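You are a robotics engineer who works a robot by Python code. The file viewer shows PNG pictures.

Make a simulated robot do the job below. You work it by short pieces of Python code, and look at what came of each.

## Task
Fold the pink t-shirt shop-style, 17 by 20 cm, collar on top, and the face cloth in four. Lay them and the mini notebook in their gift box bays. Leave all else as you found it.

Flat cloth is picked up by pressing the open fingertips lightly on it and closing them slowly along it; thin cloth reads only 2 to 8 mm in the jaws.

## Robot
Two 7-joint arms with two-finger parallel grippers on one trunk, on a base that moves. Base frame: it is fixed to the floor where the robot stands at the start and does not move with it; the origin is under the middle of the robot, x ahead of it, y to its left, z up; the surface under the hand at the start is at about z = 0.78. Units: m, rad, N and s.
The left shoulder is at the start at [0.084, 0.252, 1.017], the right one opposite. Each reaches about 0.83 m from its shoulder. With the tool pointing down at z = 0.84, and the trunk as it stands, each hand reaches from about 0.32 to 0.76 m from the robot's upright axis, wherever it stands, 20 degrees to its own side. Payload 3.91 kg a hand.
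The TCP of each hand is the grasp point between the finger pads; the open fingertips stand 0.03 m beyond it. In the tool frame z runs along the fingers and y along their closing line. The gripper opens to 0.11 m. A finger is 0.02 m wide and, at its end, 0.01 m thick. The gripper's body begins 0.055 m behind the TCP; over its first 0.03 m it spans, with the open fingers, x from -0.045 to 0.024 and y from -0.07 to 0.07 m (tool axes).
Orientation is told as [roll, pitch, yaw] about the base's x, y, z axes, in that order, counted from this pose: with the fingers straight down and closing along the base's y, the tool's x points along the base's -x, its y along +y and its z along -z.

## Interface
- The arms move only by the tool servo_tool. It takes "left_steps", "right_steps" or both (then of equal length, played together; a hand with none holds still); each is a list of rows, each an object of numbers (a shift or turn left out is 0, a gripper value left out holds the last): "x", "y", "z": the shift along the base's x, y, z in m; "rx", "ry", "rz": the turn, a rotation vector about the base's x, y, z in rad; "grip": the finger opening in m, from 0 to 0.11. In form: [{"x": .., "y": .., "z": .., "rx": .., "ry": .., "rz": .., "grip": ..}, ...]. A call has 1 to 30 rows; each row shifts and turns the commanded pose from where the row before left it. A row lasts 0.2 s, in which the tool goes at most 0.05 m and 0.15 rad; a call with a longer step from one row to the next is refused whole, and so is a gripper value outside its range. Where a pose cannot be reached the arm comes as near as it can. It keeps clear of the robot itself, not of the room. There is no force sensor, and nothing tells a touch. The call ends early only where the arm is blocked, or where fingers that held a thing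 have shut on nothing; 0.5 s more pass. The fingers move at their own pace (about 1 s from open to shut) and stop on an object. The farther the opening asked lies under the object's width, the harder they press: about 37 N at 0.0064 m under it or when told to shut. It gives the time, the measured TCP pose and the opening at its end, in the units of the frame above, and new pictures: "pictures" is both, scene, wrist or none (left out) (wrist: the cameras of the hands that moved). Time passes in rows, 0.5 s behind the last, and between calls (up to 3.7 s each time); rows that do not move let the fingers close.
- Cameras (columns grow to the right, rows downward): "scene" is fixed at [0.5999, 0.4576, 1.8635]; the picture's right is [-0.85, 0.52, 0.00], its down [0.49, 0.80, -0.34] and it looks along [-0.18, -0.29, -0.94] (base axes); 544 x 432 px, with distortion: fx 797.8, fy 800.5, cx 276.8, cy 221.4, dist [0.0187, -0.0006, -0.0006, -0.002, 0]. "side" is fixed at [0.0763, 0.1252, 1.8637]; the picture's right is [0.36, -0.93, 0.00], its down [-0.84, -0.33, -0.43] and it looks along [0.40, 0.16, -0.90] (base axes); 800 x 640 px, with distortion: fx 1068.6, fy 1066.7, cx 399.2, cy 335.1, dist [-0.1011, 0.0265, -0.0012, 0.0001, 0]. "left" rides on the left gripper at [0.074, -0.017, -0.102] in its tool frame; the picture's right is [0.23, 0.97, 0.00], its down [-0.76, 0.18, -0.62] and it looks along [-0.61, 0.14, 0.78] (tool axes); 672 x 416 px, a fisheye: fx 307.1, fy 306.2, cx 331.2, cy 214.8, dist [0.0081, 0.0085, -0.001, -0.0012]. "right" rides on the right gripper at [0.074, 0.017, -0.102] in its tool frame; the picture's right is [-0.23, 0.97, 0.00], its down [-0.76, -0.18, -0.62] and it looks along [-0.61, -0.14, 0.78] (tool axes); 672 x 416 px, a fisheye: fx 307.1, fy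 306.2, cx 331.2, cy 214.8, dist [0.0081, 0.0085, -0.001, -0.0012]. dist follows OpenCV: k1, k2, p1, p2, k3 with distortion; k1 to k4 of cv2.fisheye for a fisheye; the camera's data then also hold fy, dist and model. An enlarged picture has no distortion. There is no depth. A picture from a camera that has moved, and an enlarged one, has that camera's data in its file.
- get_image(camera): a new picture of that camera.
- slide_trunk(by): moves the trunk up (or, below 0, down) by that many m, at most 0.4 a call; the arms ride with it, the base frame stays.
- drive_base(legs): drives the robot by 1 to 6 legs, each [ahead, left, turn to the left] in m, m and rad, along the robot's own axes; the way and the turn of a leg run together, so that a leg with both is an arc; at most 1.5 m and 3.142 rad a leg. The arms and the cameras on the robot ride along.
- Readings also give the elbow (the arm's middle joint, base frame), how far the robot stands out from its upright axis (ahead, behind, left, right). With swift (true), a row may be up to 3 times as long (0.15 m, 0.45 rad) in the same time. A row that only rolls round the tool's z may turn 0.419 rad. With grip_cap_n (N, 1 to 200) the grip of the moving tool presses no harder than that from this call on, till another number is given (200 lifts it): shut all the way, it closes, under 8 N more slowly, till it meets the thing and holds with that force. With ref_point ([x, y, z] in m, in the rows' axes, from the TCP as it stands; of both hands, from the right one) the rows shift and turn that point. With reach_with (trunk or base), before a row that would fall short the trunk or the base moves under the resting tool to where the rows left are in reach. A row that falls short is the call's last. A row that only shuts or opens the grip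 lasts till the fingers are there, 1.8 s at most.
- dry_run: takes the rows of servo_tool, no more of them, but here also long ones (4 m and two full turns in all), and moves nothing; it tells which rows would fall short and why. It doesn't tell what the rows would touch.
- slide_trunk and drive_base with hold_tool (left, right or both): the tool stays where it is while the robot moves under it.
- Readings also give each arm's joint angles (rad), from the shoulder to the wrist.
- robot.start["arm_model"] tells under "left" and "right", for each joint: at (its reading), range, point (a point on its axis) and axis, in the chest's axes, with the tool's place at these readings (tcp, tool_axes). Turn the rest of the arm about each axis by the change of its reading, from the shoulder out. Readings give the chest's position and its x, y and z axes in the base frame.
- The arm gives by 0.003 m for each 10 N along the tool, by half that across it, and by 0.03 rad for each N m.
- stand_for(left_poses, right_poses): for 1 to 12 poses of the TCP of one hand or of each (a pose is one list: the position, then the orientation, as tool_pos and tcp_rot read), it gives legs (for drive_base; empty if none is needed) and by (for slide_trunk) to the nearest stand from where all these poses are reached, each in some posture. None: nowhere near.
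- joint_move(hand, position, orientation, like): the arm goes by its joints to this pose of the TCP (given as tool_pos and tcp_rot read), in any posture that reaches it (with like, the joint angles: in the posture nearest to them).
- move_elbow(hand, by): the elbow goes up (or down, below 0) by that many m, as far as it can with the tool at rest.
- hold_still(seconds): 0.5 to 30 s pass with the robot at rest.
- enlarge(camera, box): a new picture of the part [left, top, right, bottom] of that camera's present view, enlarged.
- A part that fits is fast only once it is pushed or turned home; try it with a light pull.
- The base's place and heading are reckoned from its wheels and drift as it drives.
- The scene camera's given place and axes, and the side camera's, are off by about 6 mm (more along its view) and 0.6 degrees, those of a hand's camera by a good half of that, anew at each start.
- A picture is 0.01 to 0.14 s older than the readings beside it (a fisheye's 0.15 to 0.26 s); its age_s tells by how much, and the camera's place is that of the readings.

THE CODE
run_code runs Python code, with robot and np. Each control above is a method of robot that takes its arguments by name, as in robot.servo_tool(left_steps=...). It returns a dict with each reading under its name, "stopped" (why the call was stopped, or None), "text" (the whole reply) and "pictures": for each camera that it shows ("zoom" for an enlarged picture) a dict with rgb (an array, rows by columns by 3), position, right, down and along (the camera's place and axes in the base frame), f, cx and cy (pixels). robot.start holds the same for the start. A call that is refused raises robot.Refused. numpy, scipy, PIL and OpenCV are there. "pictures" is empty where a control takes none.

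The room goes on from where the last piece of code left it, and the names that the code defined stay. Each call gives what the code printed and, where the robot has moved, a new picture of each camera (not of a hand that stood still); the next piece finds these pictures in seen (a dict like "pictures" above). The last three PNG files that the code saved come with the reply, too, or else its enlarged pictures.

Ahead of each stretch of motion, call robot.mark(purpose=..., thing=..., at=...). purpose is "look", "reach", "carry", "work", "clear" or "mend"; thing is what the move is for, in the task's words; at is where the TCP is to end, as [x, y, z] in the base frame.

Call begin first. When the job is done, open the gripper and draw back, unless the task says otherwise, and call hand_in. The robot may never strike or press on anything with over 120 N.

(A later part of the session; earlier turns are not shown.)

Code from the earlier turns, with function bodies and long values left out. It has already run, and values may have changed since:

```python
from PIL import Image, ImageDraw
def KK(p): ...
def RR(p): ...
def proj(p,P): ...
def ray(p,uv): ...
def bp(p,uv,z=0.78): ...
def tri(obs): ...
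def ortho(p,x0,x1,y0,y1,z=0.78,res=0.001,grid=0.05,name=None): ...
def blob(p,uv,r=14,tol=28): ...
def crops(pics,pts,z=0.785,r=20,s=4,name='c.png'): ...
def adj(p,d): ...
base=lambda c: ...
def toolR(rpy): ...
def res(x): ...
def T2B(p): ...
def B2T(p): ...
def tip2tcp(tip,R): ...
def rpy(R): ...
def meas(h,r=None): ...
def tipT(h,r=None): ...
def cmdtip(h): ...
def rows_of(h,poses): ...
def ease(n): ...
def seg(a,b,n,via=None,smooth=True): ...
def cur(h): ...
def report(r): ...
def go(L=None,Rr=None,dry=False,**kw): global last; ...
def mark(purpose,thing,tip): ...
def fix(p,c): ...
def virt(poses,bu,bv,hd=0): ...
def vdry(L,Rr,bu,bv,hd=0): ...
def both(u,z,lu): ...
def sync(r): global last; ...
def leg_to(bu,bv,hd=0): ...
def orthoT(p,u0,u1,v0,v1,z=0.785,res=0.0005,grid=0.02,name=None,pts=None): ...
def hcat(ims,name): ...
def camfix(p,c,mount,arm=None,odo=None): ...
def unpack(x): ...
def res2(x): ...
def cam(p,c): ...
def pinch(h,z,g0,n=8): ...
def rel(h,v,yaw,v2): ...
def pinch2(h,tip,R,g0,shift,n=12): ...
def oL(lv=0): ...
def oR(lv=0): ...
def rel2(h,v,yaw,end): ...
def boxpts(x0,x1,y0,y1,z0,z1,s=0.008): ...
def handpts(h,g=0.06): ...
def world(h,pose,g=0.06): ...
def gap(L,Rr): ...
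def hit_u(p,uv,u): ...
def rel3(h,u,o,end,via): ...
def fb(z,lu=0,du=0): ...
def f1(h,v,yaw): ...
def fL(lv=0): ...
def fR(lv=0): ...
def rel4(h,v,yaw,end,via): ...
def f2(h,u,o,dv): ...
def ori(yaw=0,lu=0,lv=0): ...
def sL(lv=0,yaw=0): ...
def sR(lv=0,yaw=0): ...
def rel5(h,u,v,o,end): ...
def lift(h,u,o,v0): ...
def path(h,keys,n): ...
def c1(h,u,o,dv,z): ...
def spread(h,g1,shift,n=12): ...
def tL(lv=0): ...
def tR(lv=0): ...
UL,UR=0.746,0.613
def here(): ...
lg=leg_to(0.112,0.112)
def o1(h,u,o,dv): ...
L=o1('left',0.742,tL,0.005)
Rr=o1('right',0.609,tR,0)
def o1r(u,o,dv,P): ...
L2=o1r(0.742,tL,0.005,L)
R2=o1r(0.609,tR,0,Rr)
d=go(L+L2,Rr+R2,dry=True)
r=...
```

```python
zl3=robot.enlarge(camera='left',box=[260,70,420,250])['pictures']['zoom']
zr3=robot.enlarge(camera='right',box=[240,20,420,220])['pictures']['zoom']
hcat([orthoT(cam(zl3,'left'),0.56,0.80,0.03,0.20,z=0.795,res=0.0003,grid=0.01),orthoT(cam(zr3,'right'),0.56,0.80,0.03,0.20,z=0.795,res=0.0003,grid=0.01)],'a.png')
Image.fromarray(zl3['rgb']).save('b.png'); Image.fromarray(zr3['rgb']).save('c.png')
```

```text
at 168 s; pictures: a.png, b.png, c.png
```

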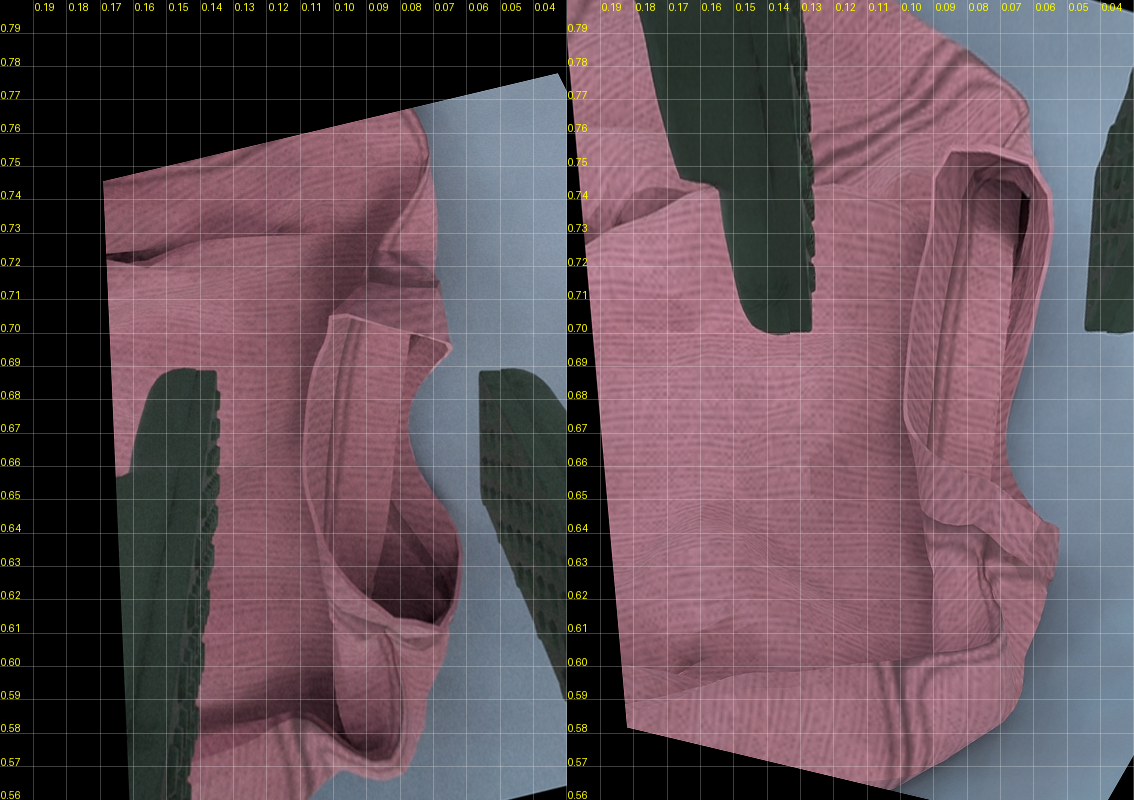

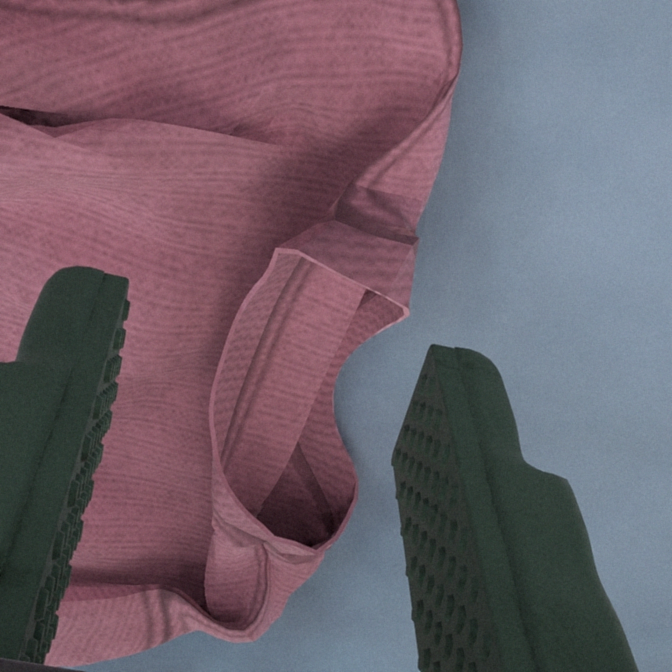

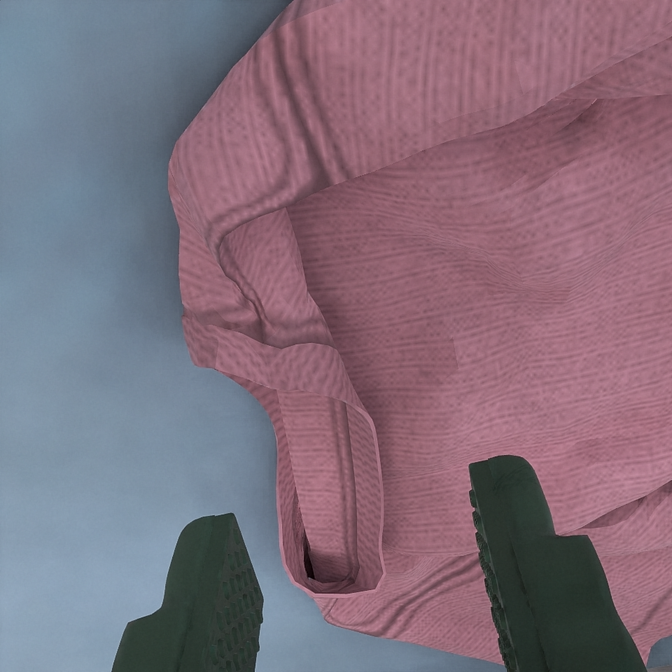

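```python
Rr=path('right',[([0.655,0.13,0.86],ori(55,-5,0),0.05),([0.676,0.137,0.815],ori(90,0,0),0.05),([0.676,0.128,0.7975],ori(90,0,0),0.05)],15)
a=Rr[-1]; Rr+=seg(a,([0.676,0.025,0.7925],ori(90,0,-8),0.05),11)
Rr+=seg(Rr[-1],([0.665,0.0,0.84],ori(90,0,-5),0.05),4,via=[[0.676,0.01,0.80]])
L=seg(cur('left'),([0.775,0.30,0.885],ori(-179.9,-16,0),0.04),11); L+=[L[-1]]*(len(Rr)-len(L))
print(len(Rr),gap(L,Rr)); print('wall clearance',0.86-max(world('left',p)[:,0].max() for p in L))
d=go(L,Rr,dry=True)
```

```text
30 [0.033 0.02  0.007 0.004 0.001 0.004 0.003 0.003 0.011 0.021 0.03  0.029
 0.03  0.034 0.038 0.045 0.054 0.066 0.078 0.092 0.106 0.12  0.133 0.144
 0.154 0.16  0.164 0.169 0.172 0.175]
wall clearance 0.01598379368741254
[(np.float64(0.022), np.float64(0.038)), (np.float64(0.019), np.float64(0.16))] every row is in reach
at 168 s; pictures: scene, side
```

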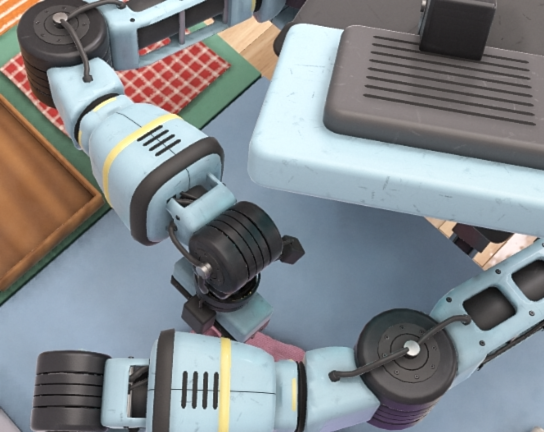

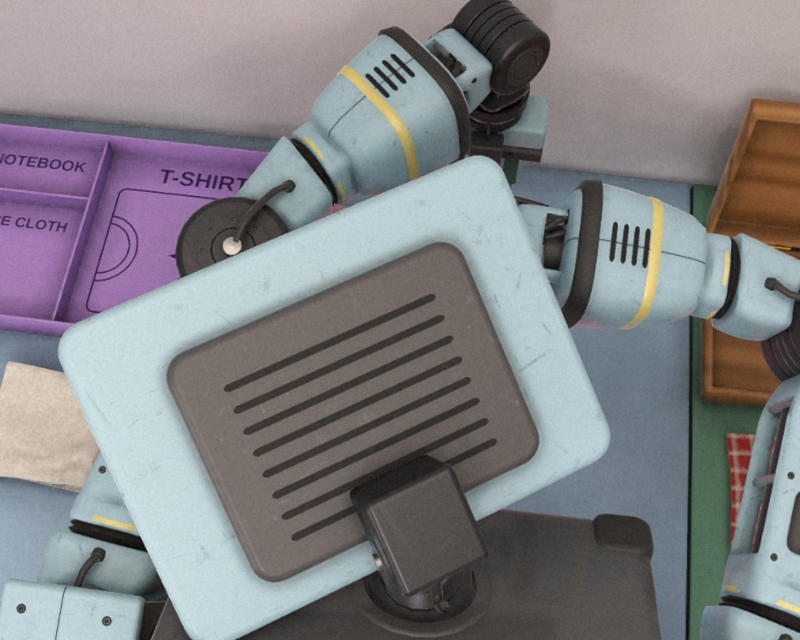

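```python
a=cur('right')
Rr=seg(a,([0.676,0.132,0.7975],ori(90,0,0),0.05),18,via=[[0.60,0.08,0.90],[0.64,0.12,0.88],[0.678,0.142,0.84]])
L=seg(cur('left'),([0.765,0.31,0.89],ori(-179.9,-16,0),0.04),8); L+=[L[-1]]*(len(Rr)-len(L))
g=gap(L,Rr); print(g,'wall',0.86-max(world('left',p)[:,0].max() for p in L))
R2=seg(Rr[-1],([0.676,0.025,0.7925],ori(90,0,-8),0.05),11)
R2+=seg(R2[-1],([0.66,0.0,0.85],ori(90,0,-5),0.05),5,via=[[0.676,0.008,0.80]])
d=go(L,Rr,dry=True)
if g.min()>0.015 and 'every row' in d['text']:
    mark('mend','pink t-shirt',[0.676,0.132,0.7975]); r=go(L,Rr)
    mark('mend','pink t-shirt',[0.676,0.025,0.7925]); r=go(None,R2)
    zs=robot.enlarge(camera='scene',box=[20,240,300,432])['pictures']['zoom']
    zl3=robot.enlarge(camera='left',box=[330,60,660,300])['pictures']['zoom']
```

```text
[0.04  0.036 0.035 0.036 0.04  0.046 0.054 0.061 0.058 0.055 0.051 0.048
 0.046 0.044 0.045 0.046 0.044 0.045] wall 0.01729319411832131
[(np.float64(0.032), np.float64(0.051)), (np.float64(0.013), np.float64(0.11))] every row is in reach
t 172.3 stopped None
left tip [0.7652 0.3098 0.8901] err mm [ 0.2 -0.3  0.1] rot err [ 0.002  0.002 -0.001] w 0.0408 elbow [0.481 0.521 1.083]
right tip [0.6761 0.1322 0.7968] err mm [ 0.1  0.2 -0.7] rot err [ 0.    -0.     0.002] w 0.0496 elbow [ 0.531 -0.141  1.015]
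t 175.8 stopped None
left tip [0.765  0.3098 0.89  ] err mm [ 0.  -0.3 -0. ] rot err [ 0.002  0.002 -0.001] w 0.0408 elbow [0.481 0.521 1.083]
right tip [ 6.599e-01 -3.000e-04  8.494e-01] err mm [-0.2 -0.3 -0.6] rot err [ 0.002 -0.002  0.002] w 0.0496 elbow [ 0.499 -0.281  1.032]
at 176 s; pictures: scene, right, left, side, 226_zoom.png, 227_zoom.png
```

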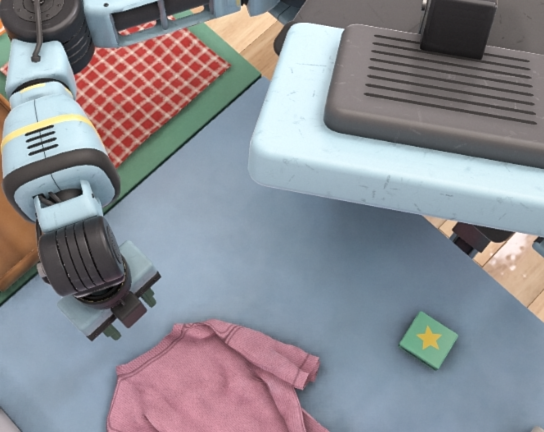

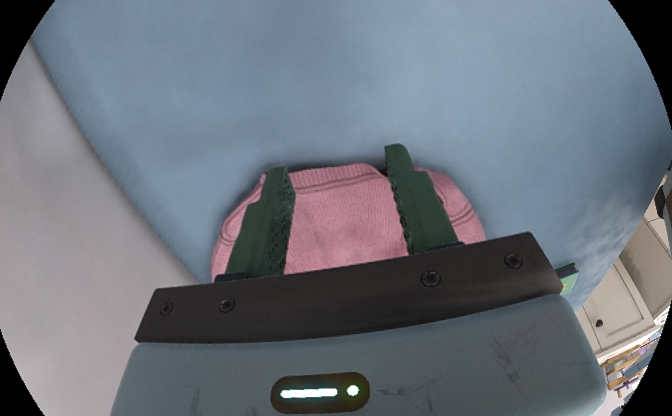

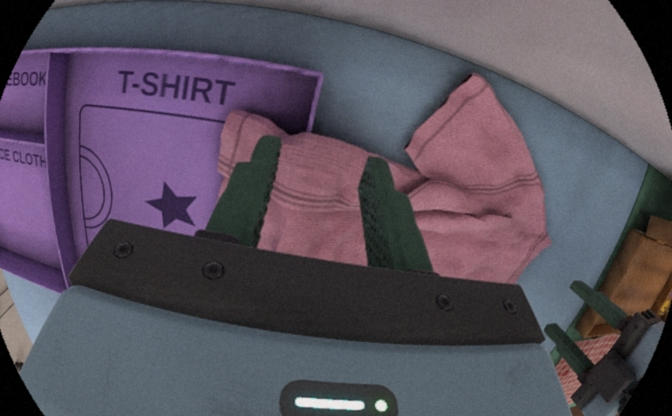

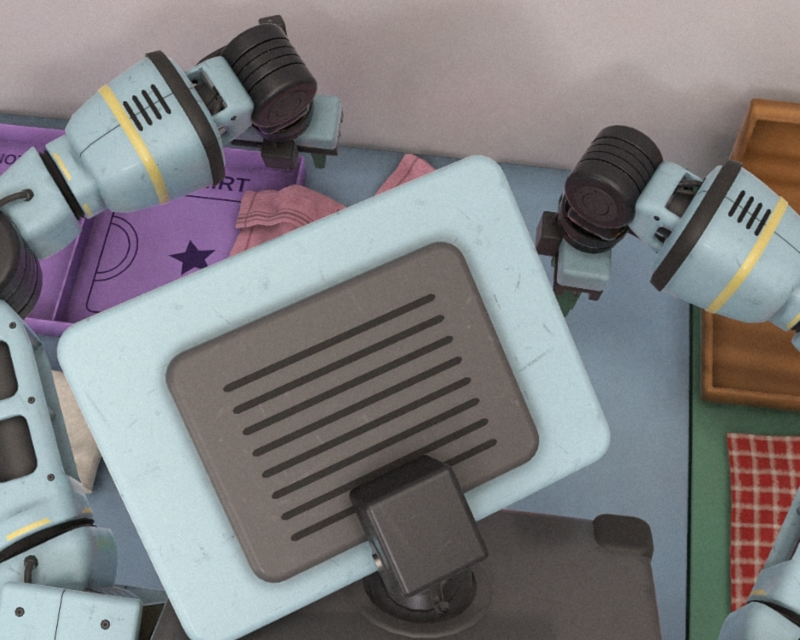

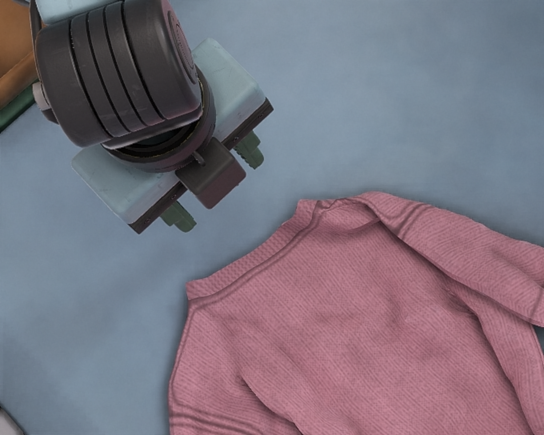

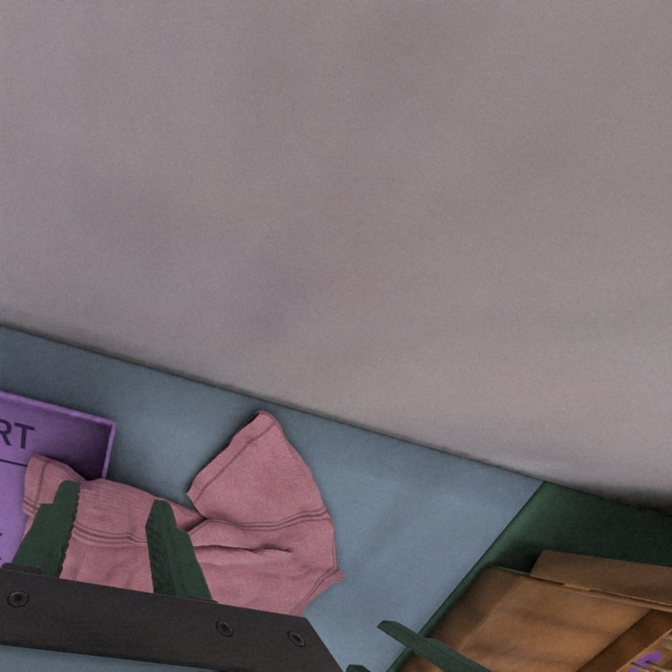

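```python
zs=robot.enlarge(camera='scene',box=[90,290,350,432])['pictures']['zoom']
S15=dict(seen)
hcat([orthoT(cam(zs,'scene'),0.48,0.87,0.0,0.30,z=0.79),orthoT(cam(S15['left'],'left'),0.48,0.87,0.0,0.44,z=0.79)],'a.png')
```

```text
at 176 s; pictures: a.png
```

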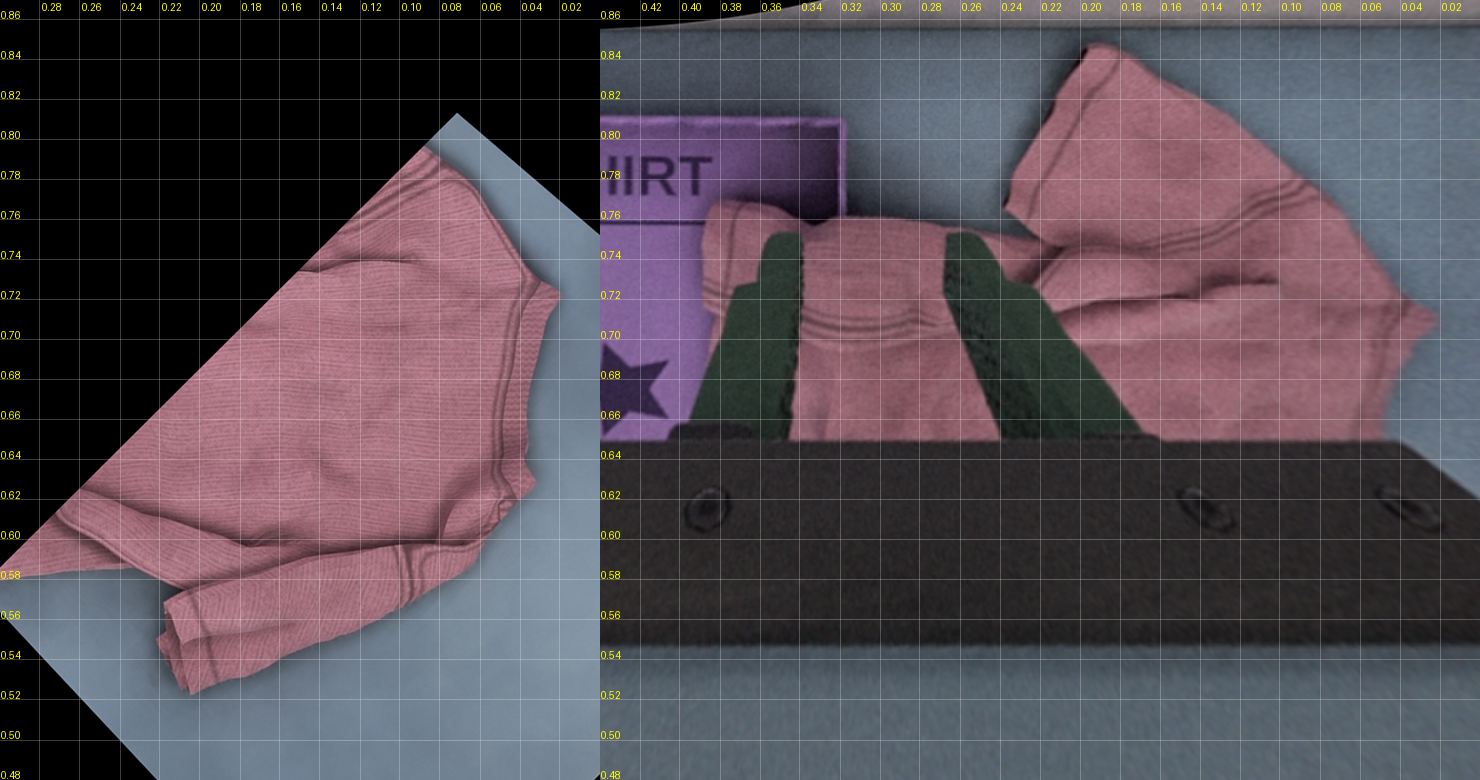

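```python
oS=ori(-179.9,-30,0)
tl=[0.818,0.184,0.7875]
L=seg(cur('left'),(tl,oS,0.04),14,via=[[0.79,0.22,0.88],[0.812,0.184,0.83]])
Rr=seg(cur('right'),([0.56,-0.09,0.88],ori(30,-10,0),0.04),14,via=[[0.63,-0.05,0.88]])
g=gap(L,Rr); print(g.min(),'wall',0.86-max(world('left',p)[:,0].max() for p in L))
d=go(L,Rr,dry=True)
if g.min()>0.015 and 'every row' in d['text']:
    mark('mend','pink t-shirt',tl); r=go(L,Rr)
    e=tipT('left')[2]-tl[2]
    if 0.001<e<0.007:
        tl[2]=tipT('left')[2]-0.0028
        r=go(pinch2('left',tl,oS,0.04,[0,-0.004,0],10),None)
```

```text
0.145 wall 0.014136206956129604
[(np.float64(0.017), np.float64(0.022)), (np.float64(0.013), np.float64(0.094))] every row is in reach
t 179.9 stopped None
left tip [0.8175 0.1836 0.7933] err mm [-0.8 -0.6  5.6] rot err [ 0.007 -0.011  0.003] w 0.0398 elbow [0.523 0.425 1.036]
right tip [ 0.5595 -0.0902  0.8796] err mm [-0.6 -0.3 -0.4] rot err [ 0.003 -0.002  0.001] w 0.0396 elbow [ 0.426 -0.381  1.051]
t 183.6 stopped None
left tip [0.8179 0.1796 0.7933] err mm [-0.3 -0.4  2.7] rot err [ 0.002 -0.006 -0.001] w 0.0033 elbow [0.523 0.422 1.035]
right tip [ 0.5604 -0.09    0.8798] err mm [ 0.4 -0.1 -0.2] rot err [ 0.001 -0.     0.001] w 0.0396 elbow [ 0.427 -0.38   1.051]
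at 184 s; pictures: scene, right, left, side
```

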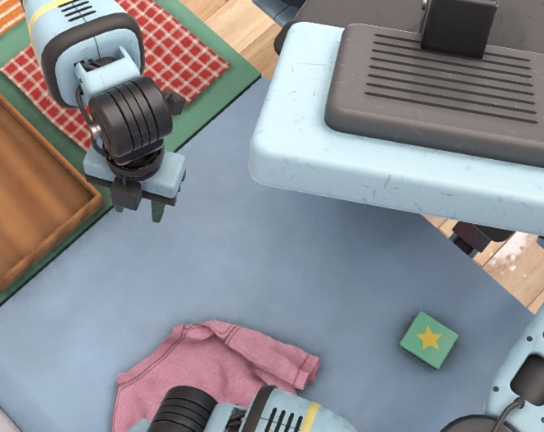

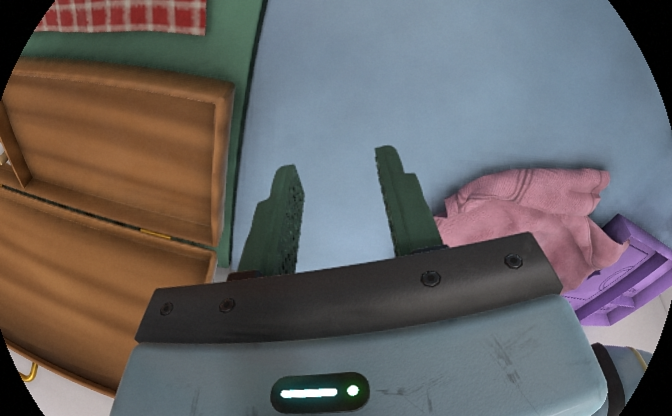

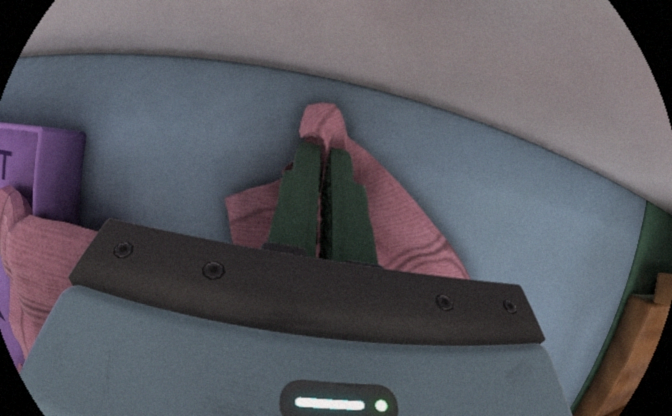

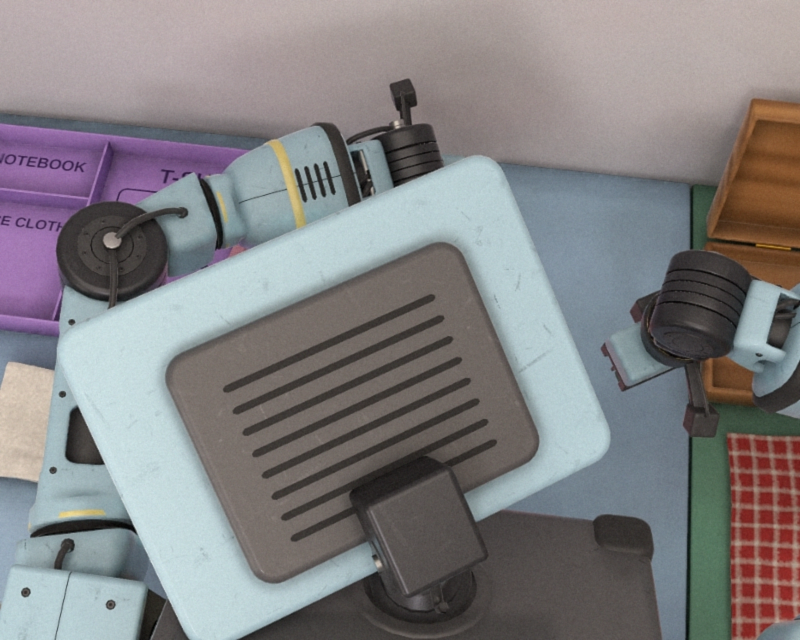

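```python
L=path('left',[([0.80,0.172,0.85],oS,None),([0.75,0.158,0.885],oS,None),([0.69,0.146,0.858],oS,None),([0.655,0.14,0.808],oS,None)],16)
d=go(L,None,dry=True)
if 'every row' in d['text']:
    mark('mend','pink t-shirt',[0.655,0.14,0.808]); r=go(L,None)
    zl3=robot.enlarge(camera='left',box=[100,0,500,260])['pictures']['zoom']
    orthoT(cam(zl3,'left'),0.58,0.84,0.0,0.42,z=0.795,name='a.png'); Image.fromarray(zl3['rgb']).save('b.png')
```

```text
[(np.float64(0.021), np.float64(0.0))] every row is in reach
t 187.7 stopped None
left tip [0.6551 0.1393 0.8072] err mm [-0.  -0.8 -0.9] rot err [ 0.002 -0.003  0.001] w 0.0033 elbow [0.517 0.439 1.066]
right tip [ 0.5608 -0.09    0.8796] err mm [ 0.8 -0.1 -0.4] rot err [ 0.001 -0.     0.001] w 0.0396 elbow [ 0.425 -0.381  1.054]
at 188 s; pictures: scene, left, side, a.png, b.png
```

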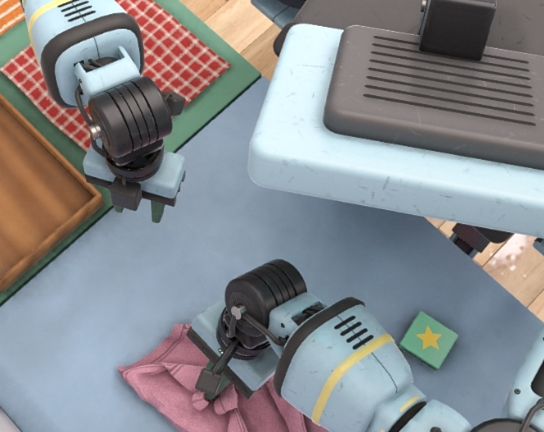

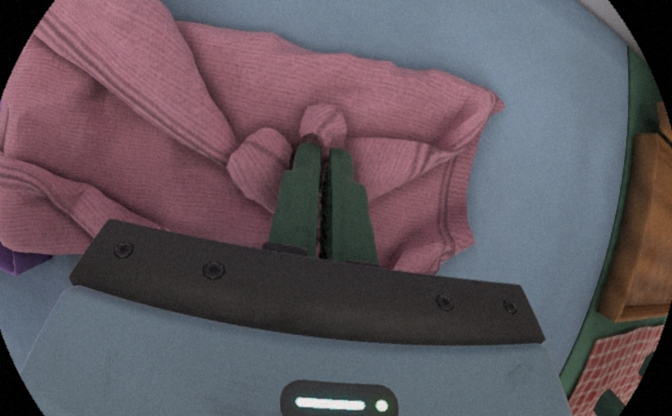

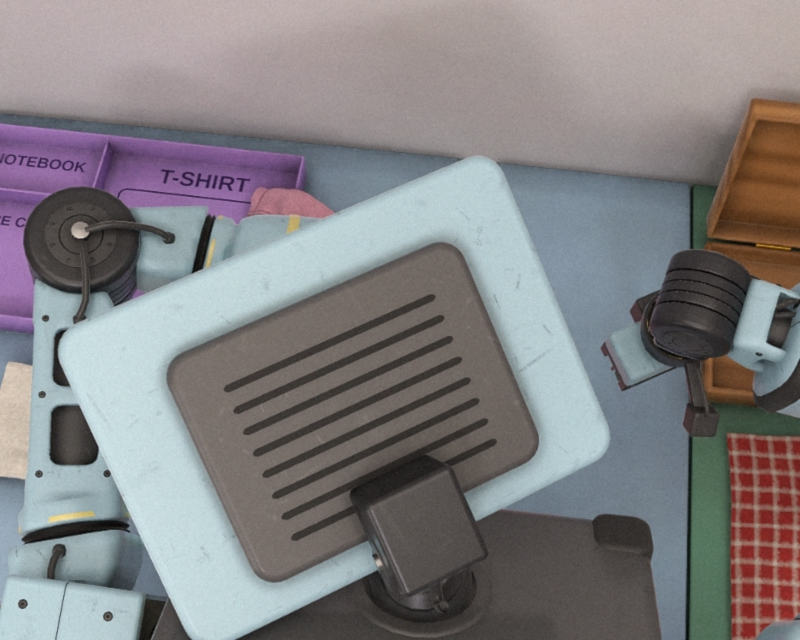

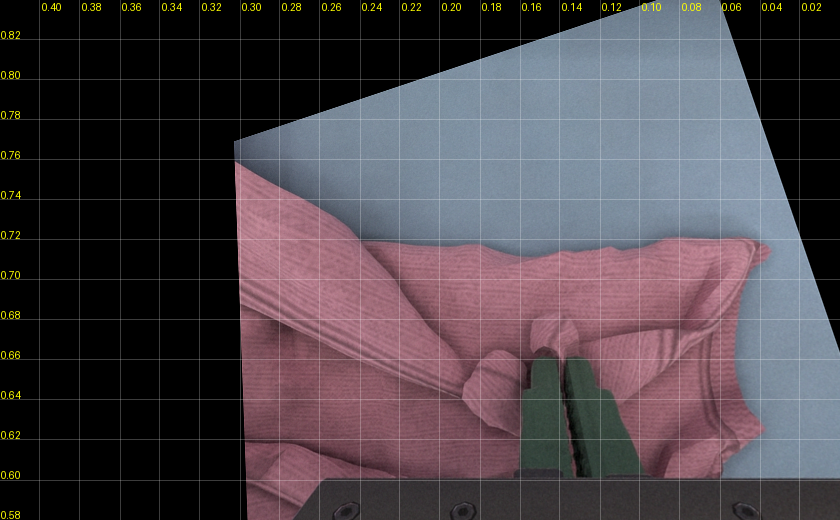

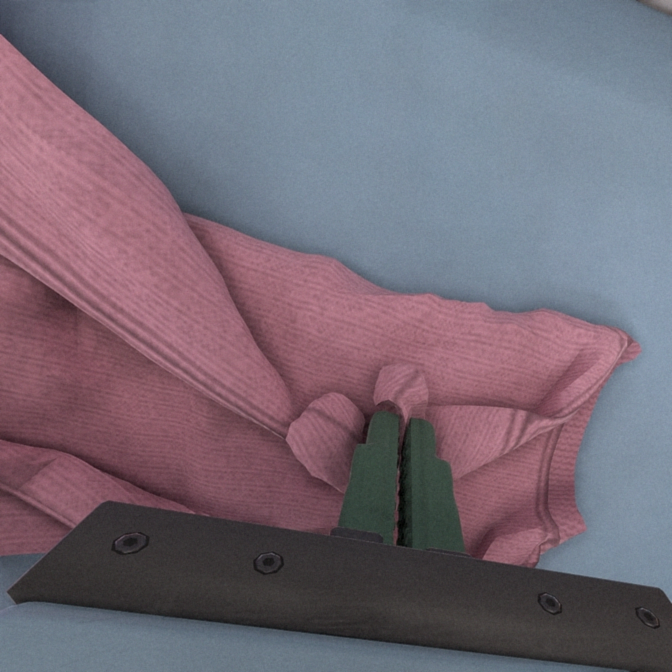

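```python
L=path('left',[([0.70,0.145,0.865],oS,None),([0.765,0.152,0.882],oS,None),([0.815,0.158,0.862],oS,None)],13)
print('wall',0.86-max(world('left',p,0.005)[:,0].max() for p in L)); d=go(L,None,dry=True)
if 'every row' in d['text']:
    mark('mend','pink t-shirt',[0.815,0.158,0.862]); r=go(L,None)
    zl3=robot.enlarge(camera='left',box=[140,60,520,300])['pictures']['zoom']
    zs=robot.enlarge(camera='scene',box=[90,290,350,432])['pictures']['zoom']
    zr3=robot.enlarge(camera='right',box=[420,120,660,320])['pictures']['zoom']
```

```text
wall 0.018723177452389717
[(np.float64(0.019), np.float64(0.0))] every row is in reach
t 190.8 stopped None
left tip [0.8154 0.1577 0.861 ] err mm [ 0.3 -0.3 -1.1] rot err [ 0.001 -0.002  0.   ] w 0.0033 elbow [0.522 0.405 1.07 ]
right tip [ 0.5608 -0.09    0.8796] err mm [ 0.8 -0.1 -0.4] rot err [ 0.001 -0.     0.001] w 0.0396 elbow [ 0.426 -0.381  1.055]
at 191 s; pictures: scene, left, side, 240_zoom.png, 241_zoom.png, 242_zoom.png
```

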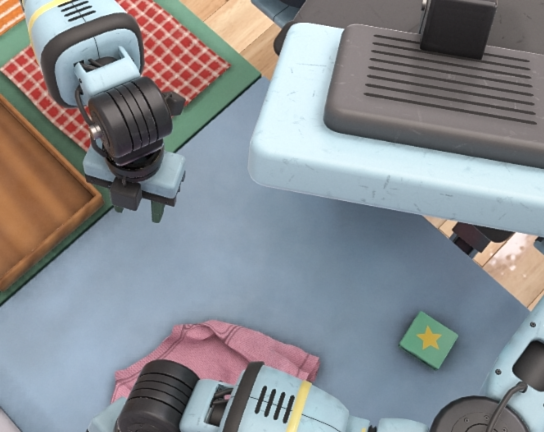

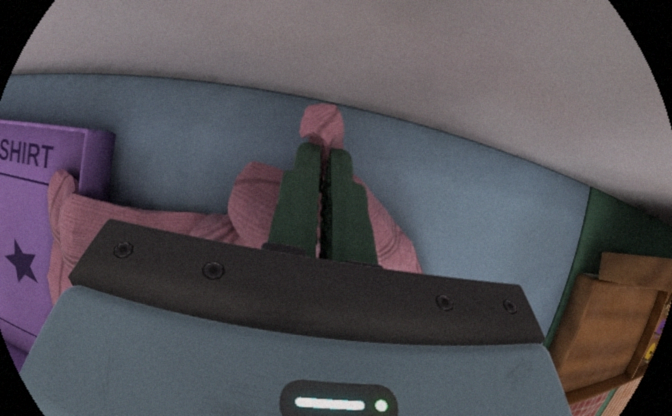

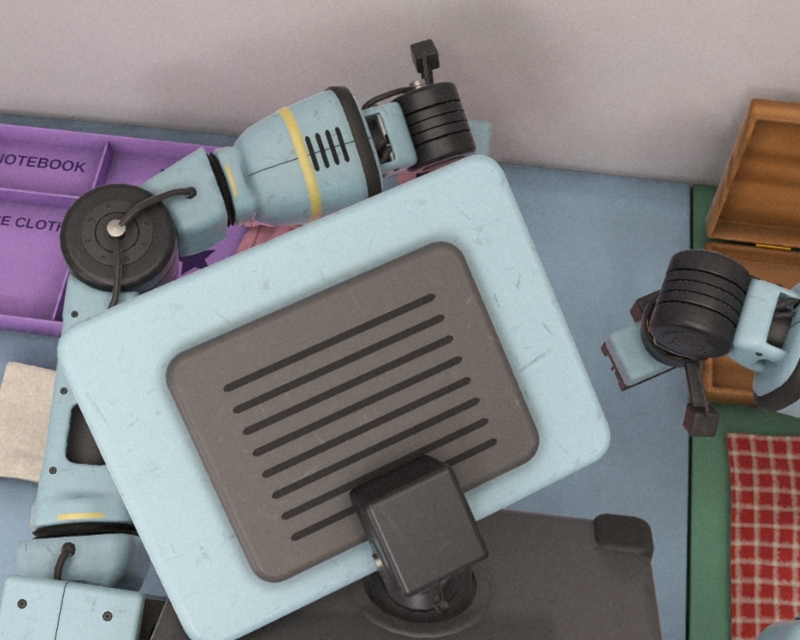

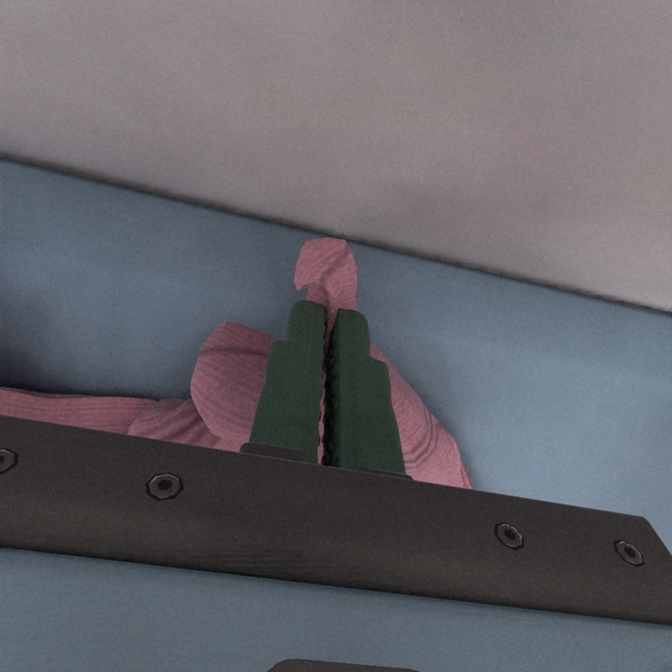

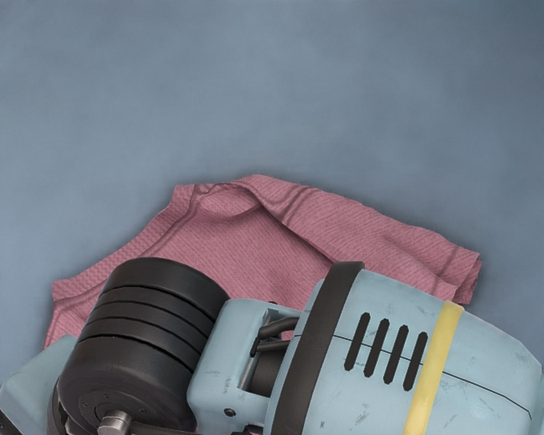

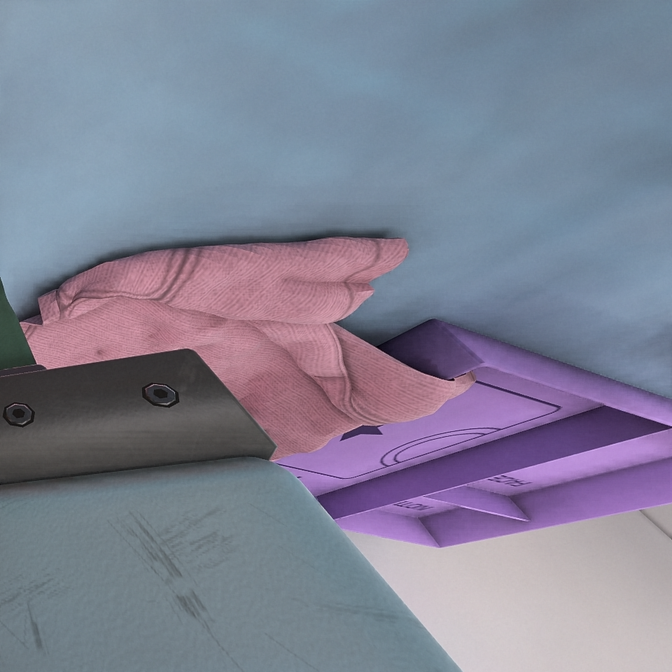

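```python
oS2=ori(-110,-10,-10)
L=path('left',[([0.765,0.158,0.85],ori(-150,-24,-4),None),([0.725,0.160,0.835],ori(-122,-14,-8),None),([0.703,0.162,0.812],oS2,None)],15)
print('wall',0.86-max(world('left',p,0.005)[:,0].max() for p in L)); d=go(L,None,dry=True)
if 'every row' in d['text']:
    mark('mend','pink t-shirt',[0.703,0.162,0.812]); r=go(L,None)
    zl3=robot.enlarge(camera='left',box=[180,0,540,280])['pictures']['zoom']
    zs=robot.enlarge(camera='scene',box=[90,290,350,432])['pictures']['zoom']
    hcat([orthoT(cam(zl3,'left'),0.58,0.84,0.0,0.34,z=0.795),orthoT(cam(zs,'scene'),0.58,0.84,0.0,0.2,z=0.795)],'a.png'); Image.fromarray(zl3['rgb']).save('b.png')
```

```text
wall 0.022428944955155128
[(np.float64(0.01), np.float64(0.123))] every row is in reach
t 194.6 stopped None
left tip [0.7035 0.1614 0.8112] err mm [ 0.4 -0.4 -0.8] rot err [-0.002 -0.006 -0.001] w 0.0032 elbow [0.525 0.399 1.051]
right tip [ 0.5608 -0.09    0.8796] err mm [ 0.8 -0.1 -0.4] rot err [ 0.001 -0.     0.001] w 0.0396 elbow [ 0.426 -0.381  1.055]
at 195 s; pictures: scene, left, side, a.png, b.png
```

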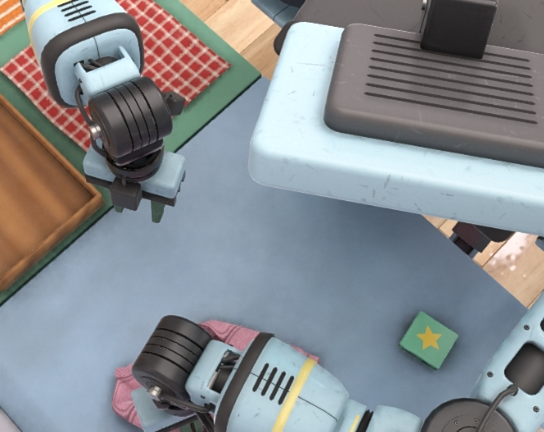

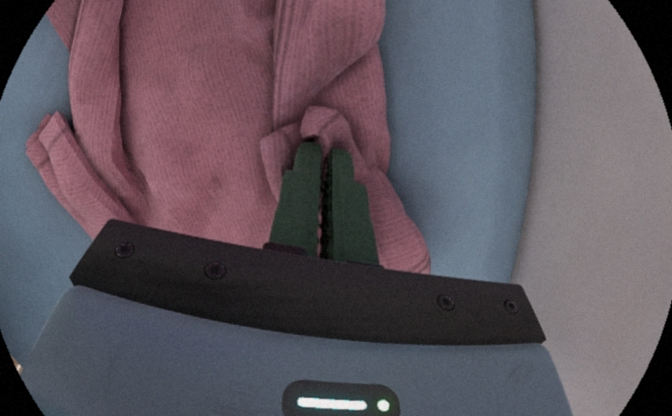

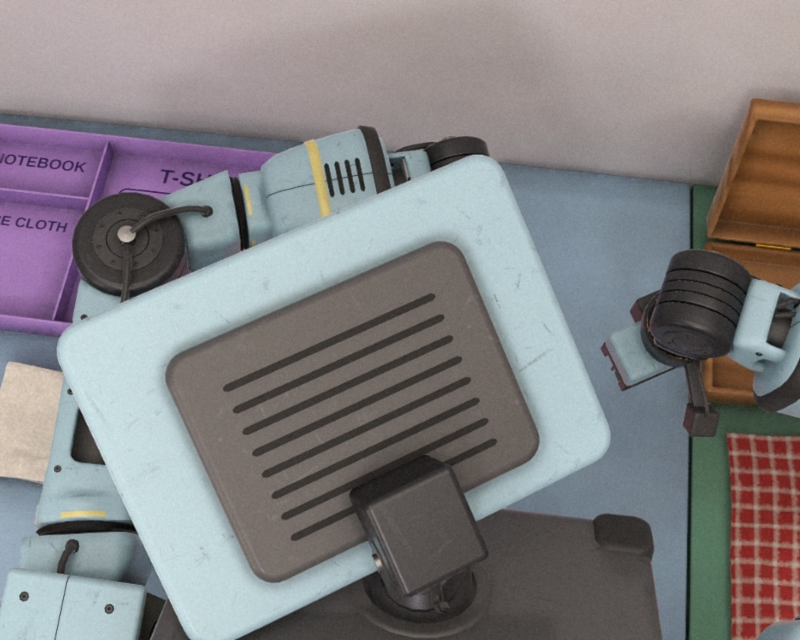

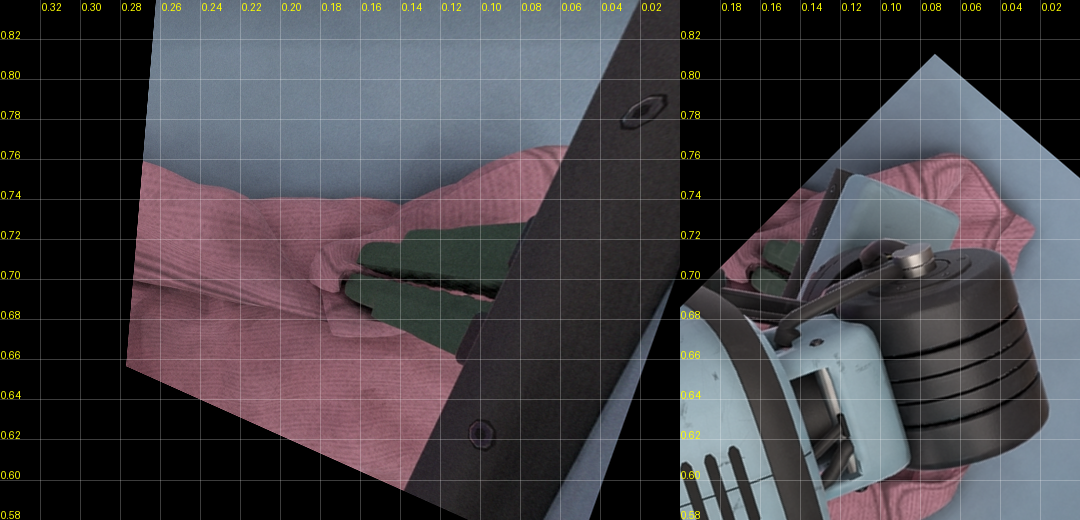

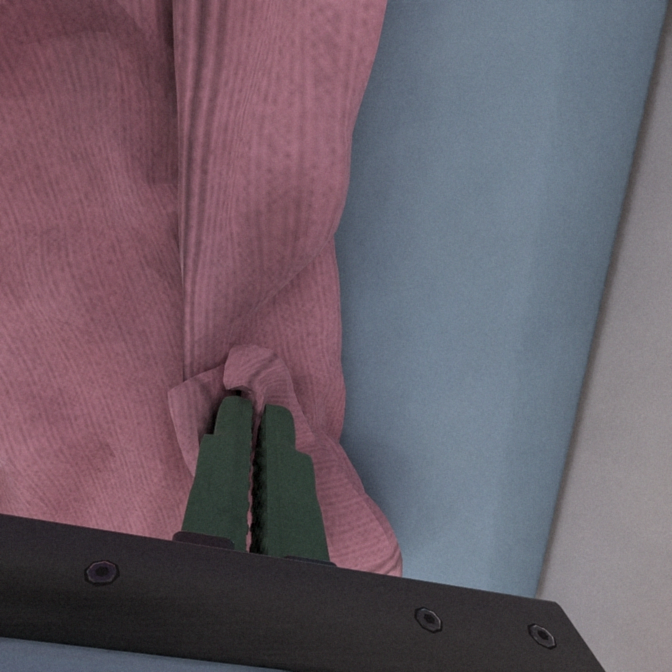

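```python
a=cur('left'); oN=ori(-75,0,0)
L=[(a[0],a[1],0.035)]+seg((a[0],a[1],0.035),([0.546,0.186,0.83],oN,0.04),13,via=[[0.70,0.16,0.88],[0.56,0.186,0.88]])
d=go(L,None,dry=True)
if 'every row' in d['text']:
    mark('mend','pink t-shirt',[0.546,0.186,0.83]); r=go(L,None)
    zl3=robot.enlarge(camera='left',box=[200,0,640,300])['pictures']['zoom']
    zs=robot.enlarge(camera='scene',box=[90,290,350,432])['pictures']['zoom']
    hcat([orthoT(cam(zl3,'left'),0.48,0.84,0.0,0.34,z=0.795),orthoT(cam(zs,'scene'),0.48,0.84,0.0,0.3,z=0.795)],'a.png'); Image.fromarray(zl3['rgb']).save('b.png')
```

```text
[(np.float64(0.021), np.float64(0.064))] every row is in reach
t 198.1 stopped None
left tip [0.5462 0.1854 0.8297] err mm [ 0.3 -0.8 -0.3] rot err [ 0.004  0.002 -0.   ] w 0.0382 elbow [0.502 0.49  1.052]
right tip [ 0.5609 -0.0901  0.8796] err mm [ 0.9 -0.1 -0.4] rot err [ 0.001 -0.     0.001] w 0.0396 elbow [ 0.425 -0.381  1.054]
at 198 s; pictures: scene, left, side, a.png, b.png
```

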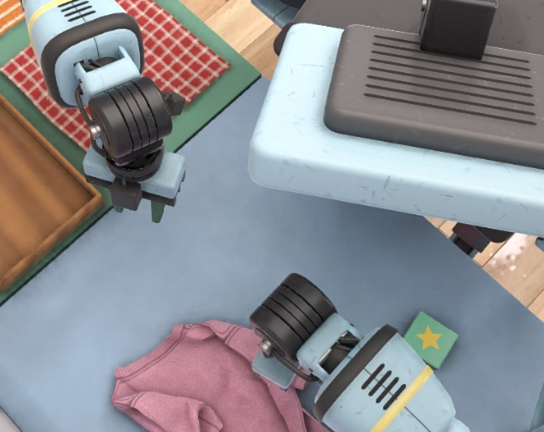

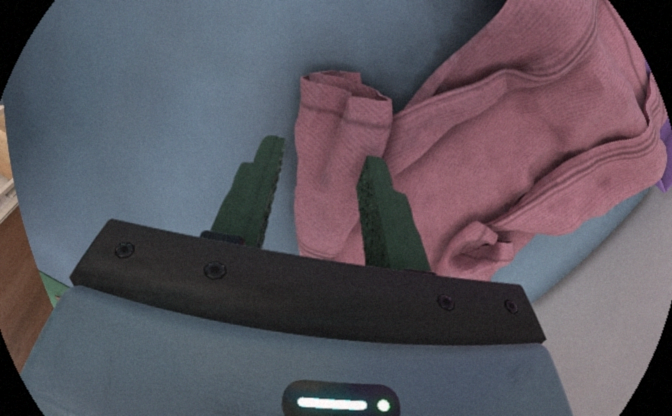

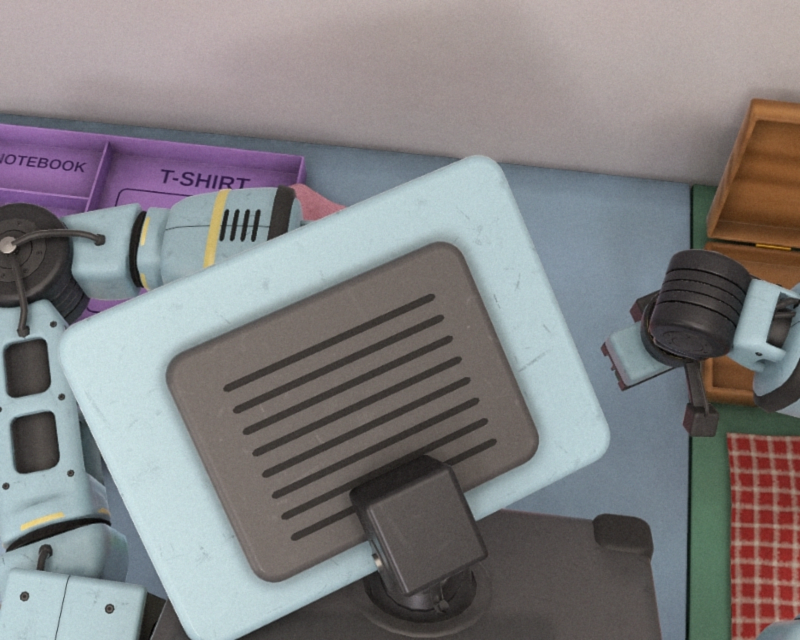

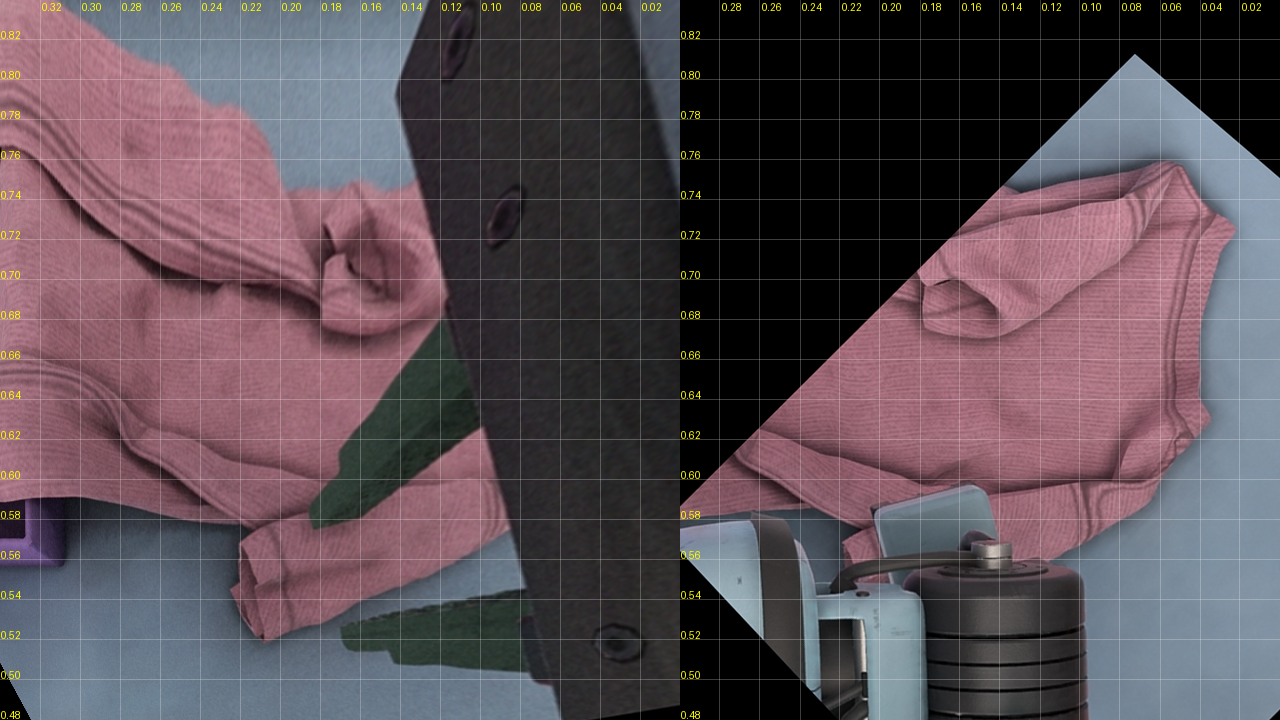

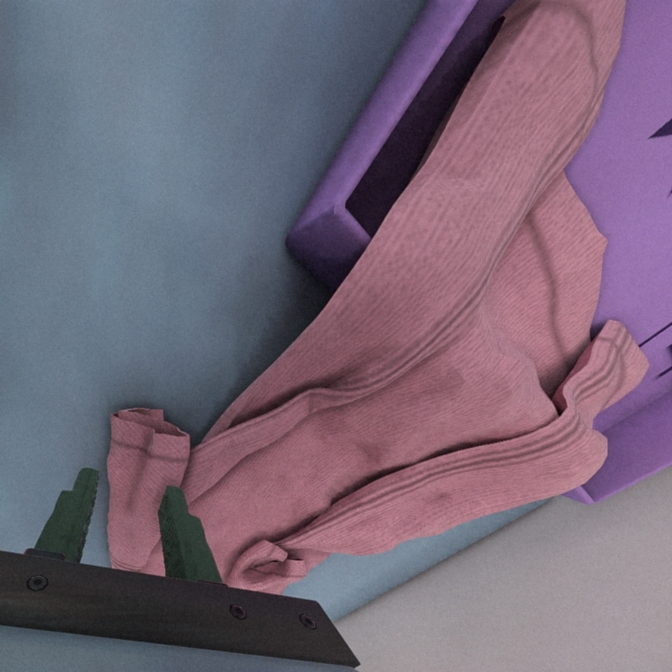

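```python
tl=[0.547,0.188,0.7855]
mark('mend','pink t-shirt',tl)
r=go(seg(cur('left'),(tl,oN,0.04),5),None)
e=tipT('left')[2]-tl[2]
if 0.0005<e<0.009:
    tl[2]=tipT('left')[2]-0.0025
    r=go(pinch2('left',tl,oN,0.04,[0.014,0.004,0],10),None)
    if r['left_gripper_width']>0.0015:
        L=path('left',[([0.575,0.192,0.825],ori(-83,0,0),None),([0.612,0.19,0.832],ori(-98,0,0),None),([0.645,0.182,0.812],ori(-112,0,0),None)],13)
        mark('mend','pink t-shirt',[0.645,0.182,0.812]); r=go(L,None)
        zl3=robot.enlarge(camera='left',box=[140,0,500,280])['pictures']['zoom']
        zs=robot.enlarge(camera='scene',box=[90,290,350,432])['pictures']['zoom']
        hcat([orthoT(cam(zl3,'left'),0.52,0.80,0.0,0.34,z=0.795),orthoT(cam(zs,'scene'),0.52,0.80,0.0,0.3,z=0.795)],'a.png'); Image.fromarray(zl3['rgb']).save('b.png')
```

```text
t 199.7 stopped None
left tip [0.5475 0.1869 0.787 ] err mm [ 0.3 -1.1  1.5] rot err [ 0.003 -0.006 -0.001] w 0.041 elbow [0.503 0.492 1.031]
right tip [ 0.5606 -0.0903  0.8796] err mm [ 0.5 -0.3 -0.4] rot err [ 0.001 -0.     0.001] w 0.0396 elbow [ 0.425 -0.381  1.055]
t 202.3 stopped None
left tip [0.5608 0.1906 0.7871] err mm [-0.3 -1.3  2.6] rot err [-0.002 -0.007 -0.003] w 0.0041 elbow [0.502 0.494 1.029]
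right tip [ 0.5604 -0.0902  0.8798] err mm [ 0.3 -0.3 -0.2] rot err [ 0.002 -0.002  0.   ] w 0.0396 elbow [ 0.425 -0.381  1.055]
t 205.2 stopped None
left tip [0.6455 0.1809 0.8111] err mm [ 0.4 -1.1 -0.9] rot err [ 0.002 -0.002  0.   ] w 0.004 elbow [0.514 0.46  1.034]
right tip [ 0.5609 -0.0901  0.8795] err mm [ 0.9 -0.2 -0.5] rot err [ 0.001 -0.     0.001] w 0.0396 elbow [ 0.425 -0.381  1.055]
at 205 s; pictures: scene, left, side, a.png, b.png
```

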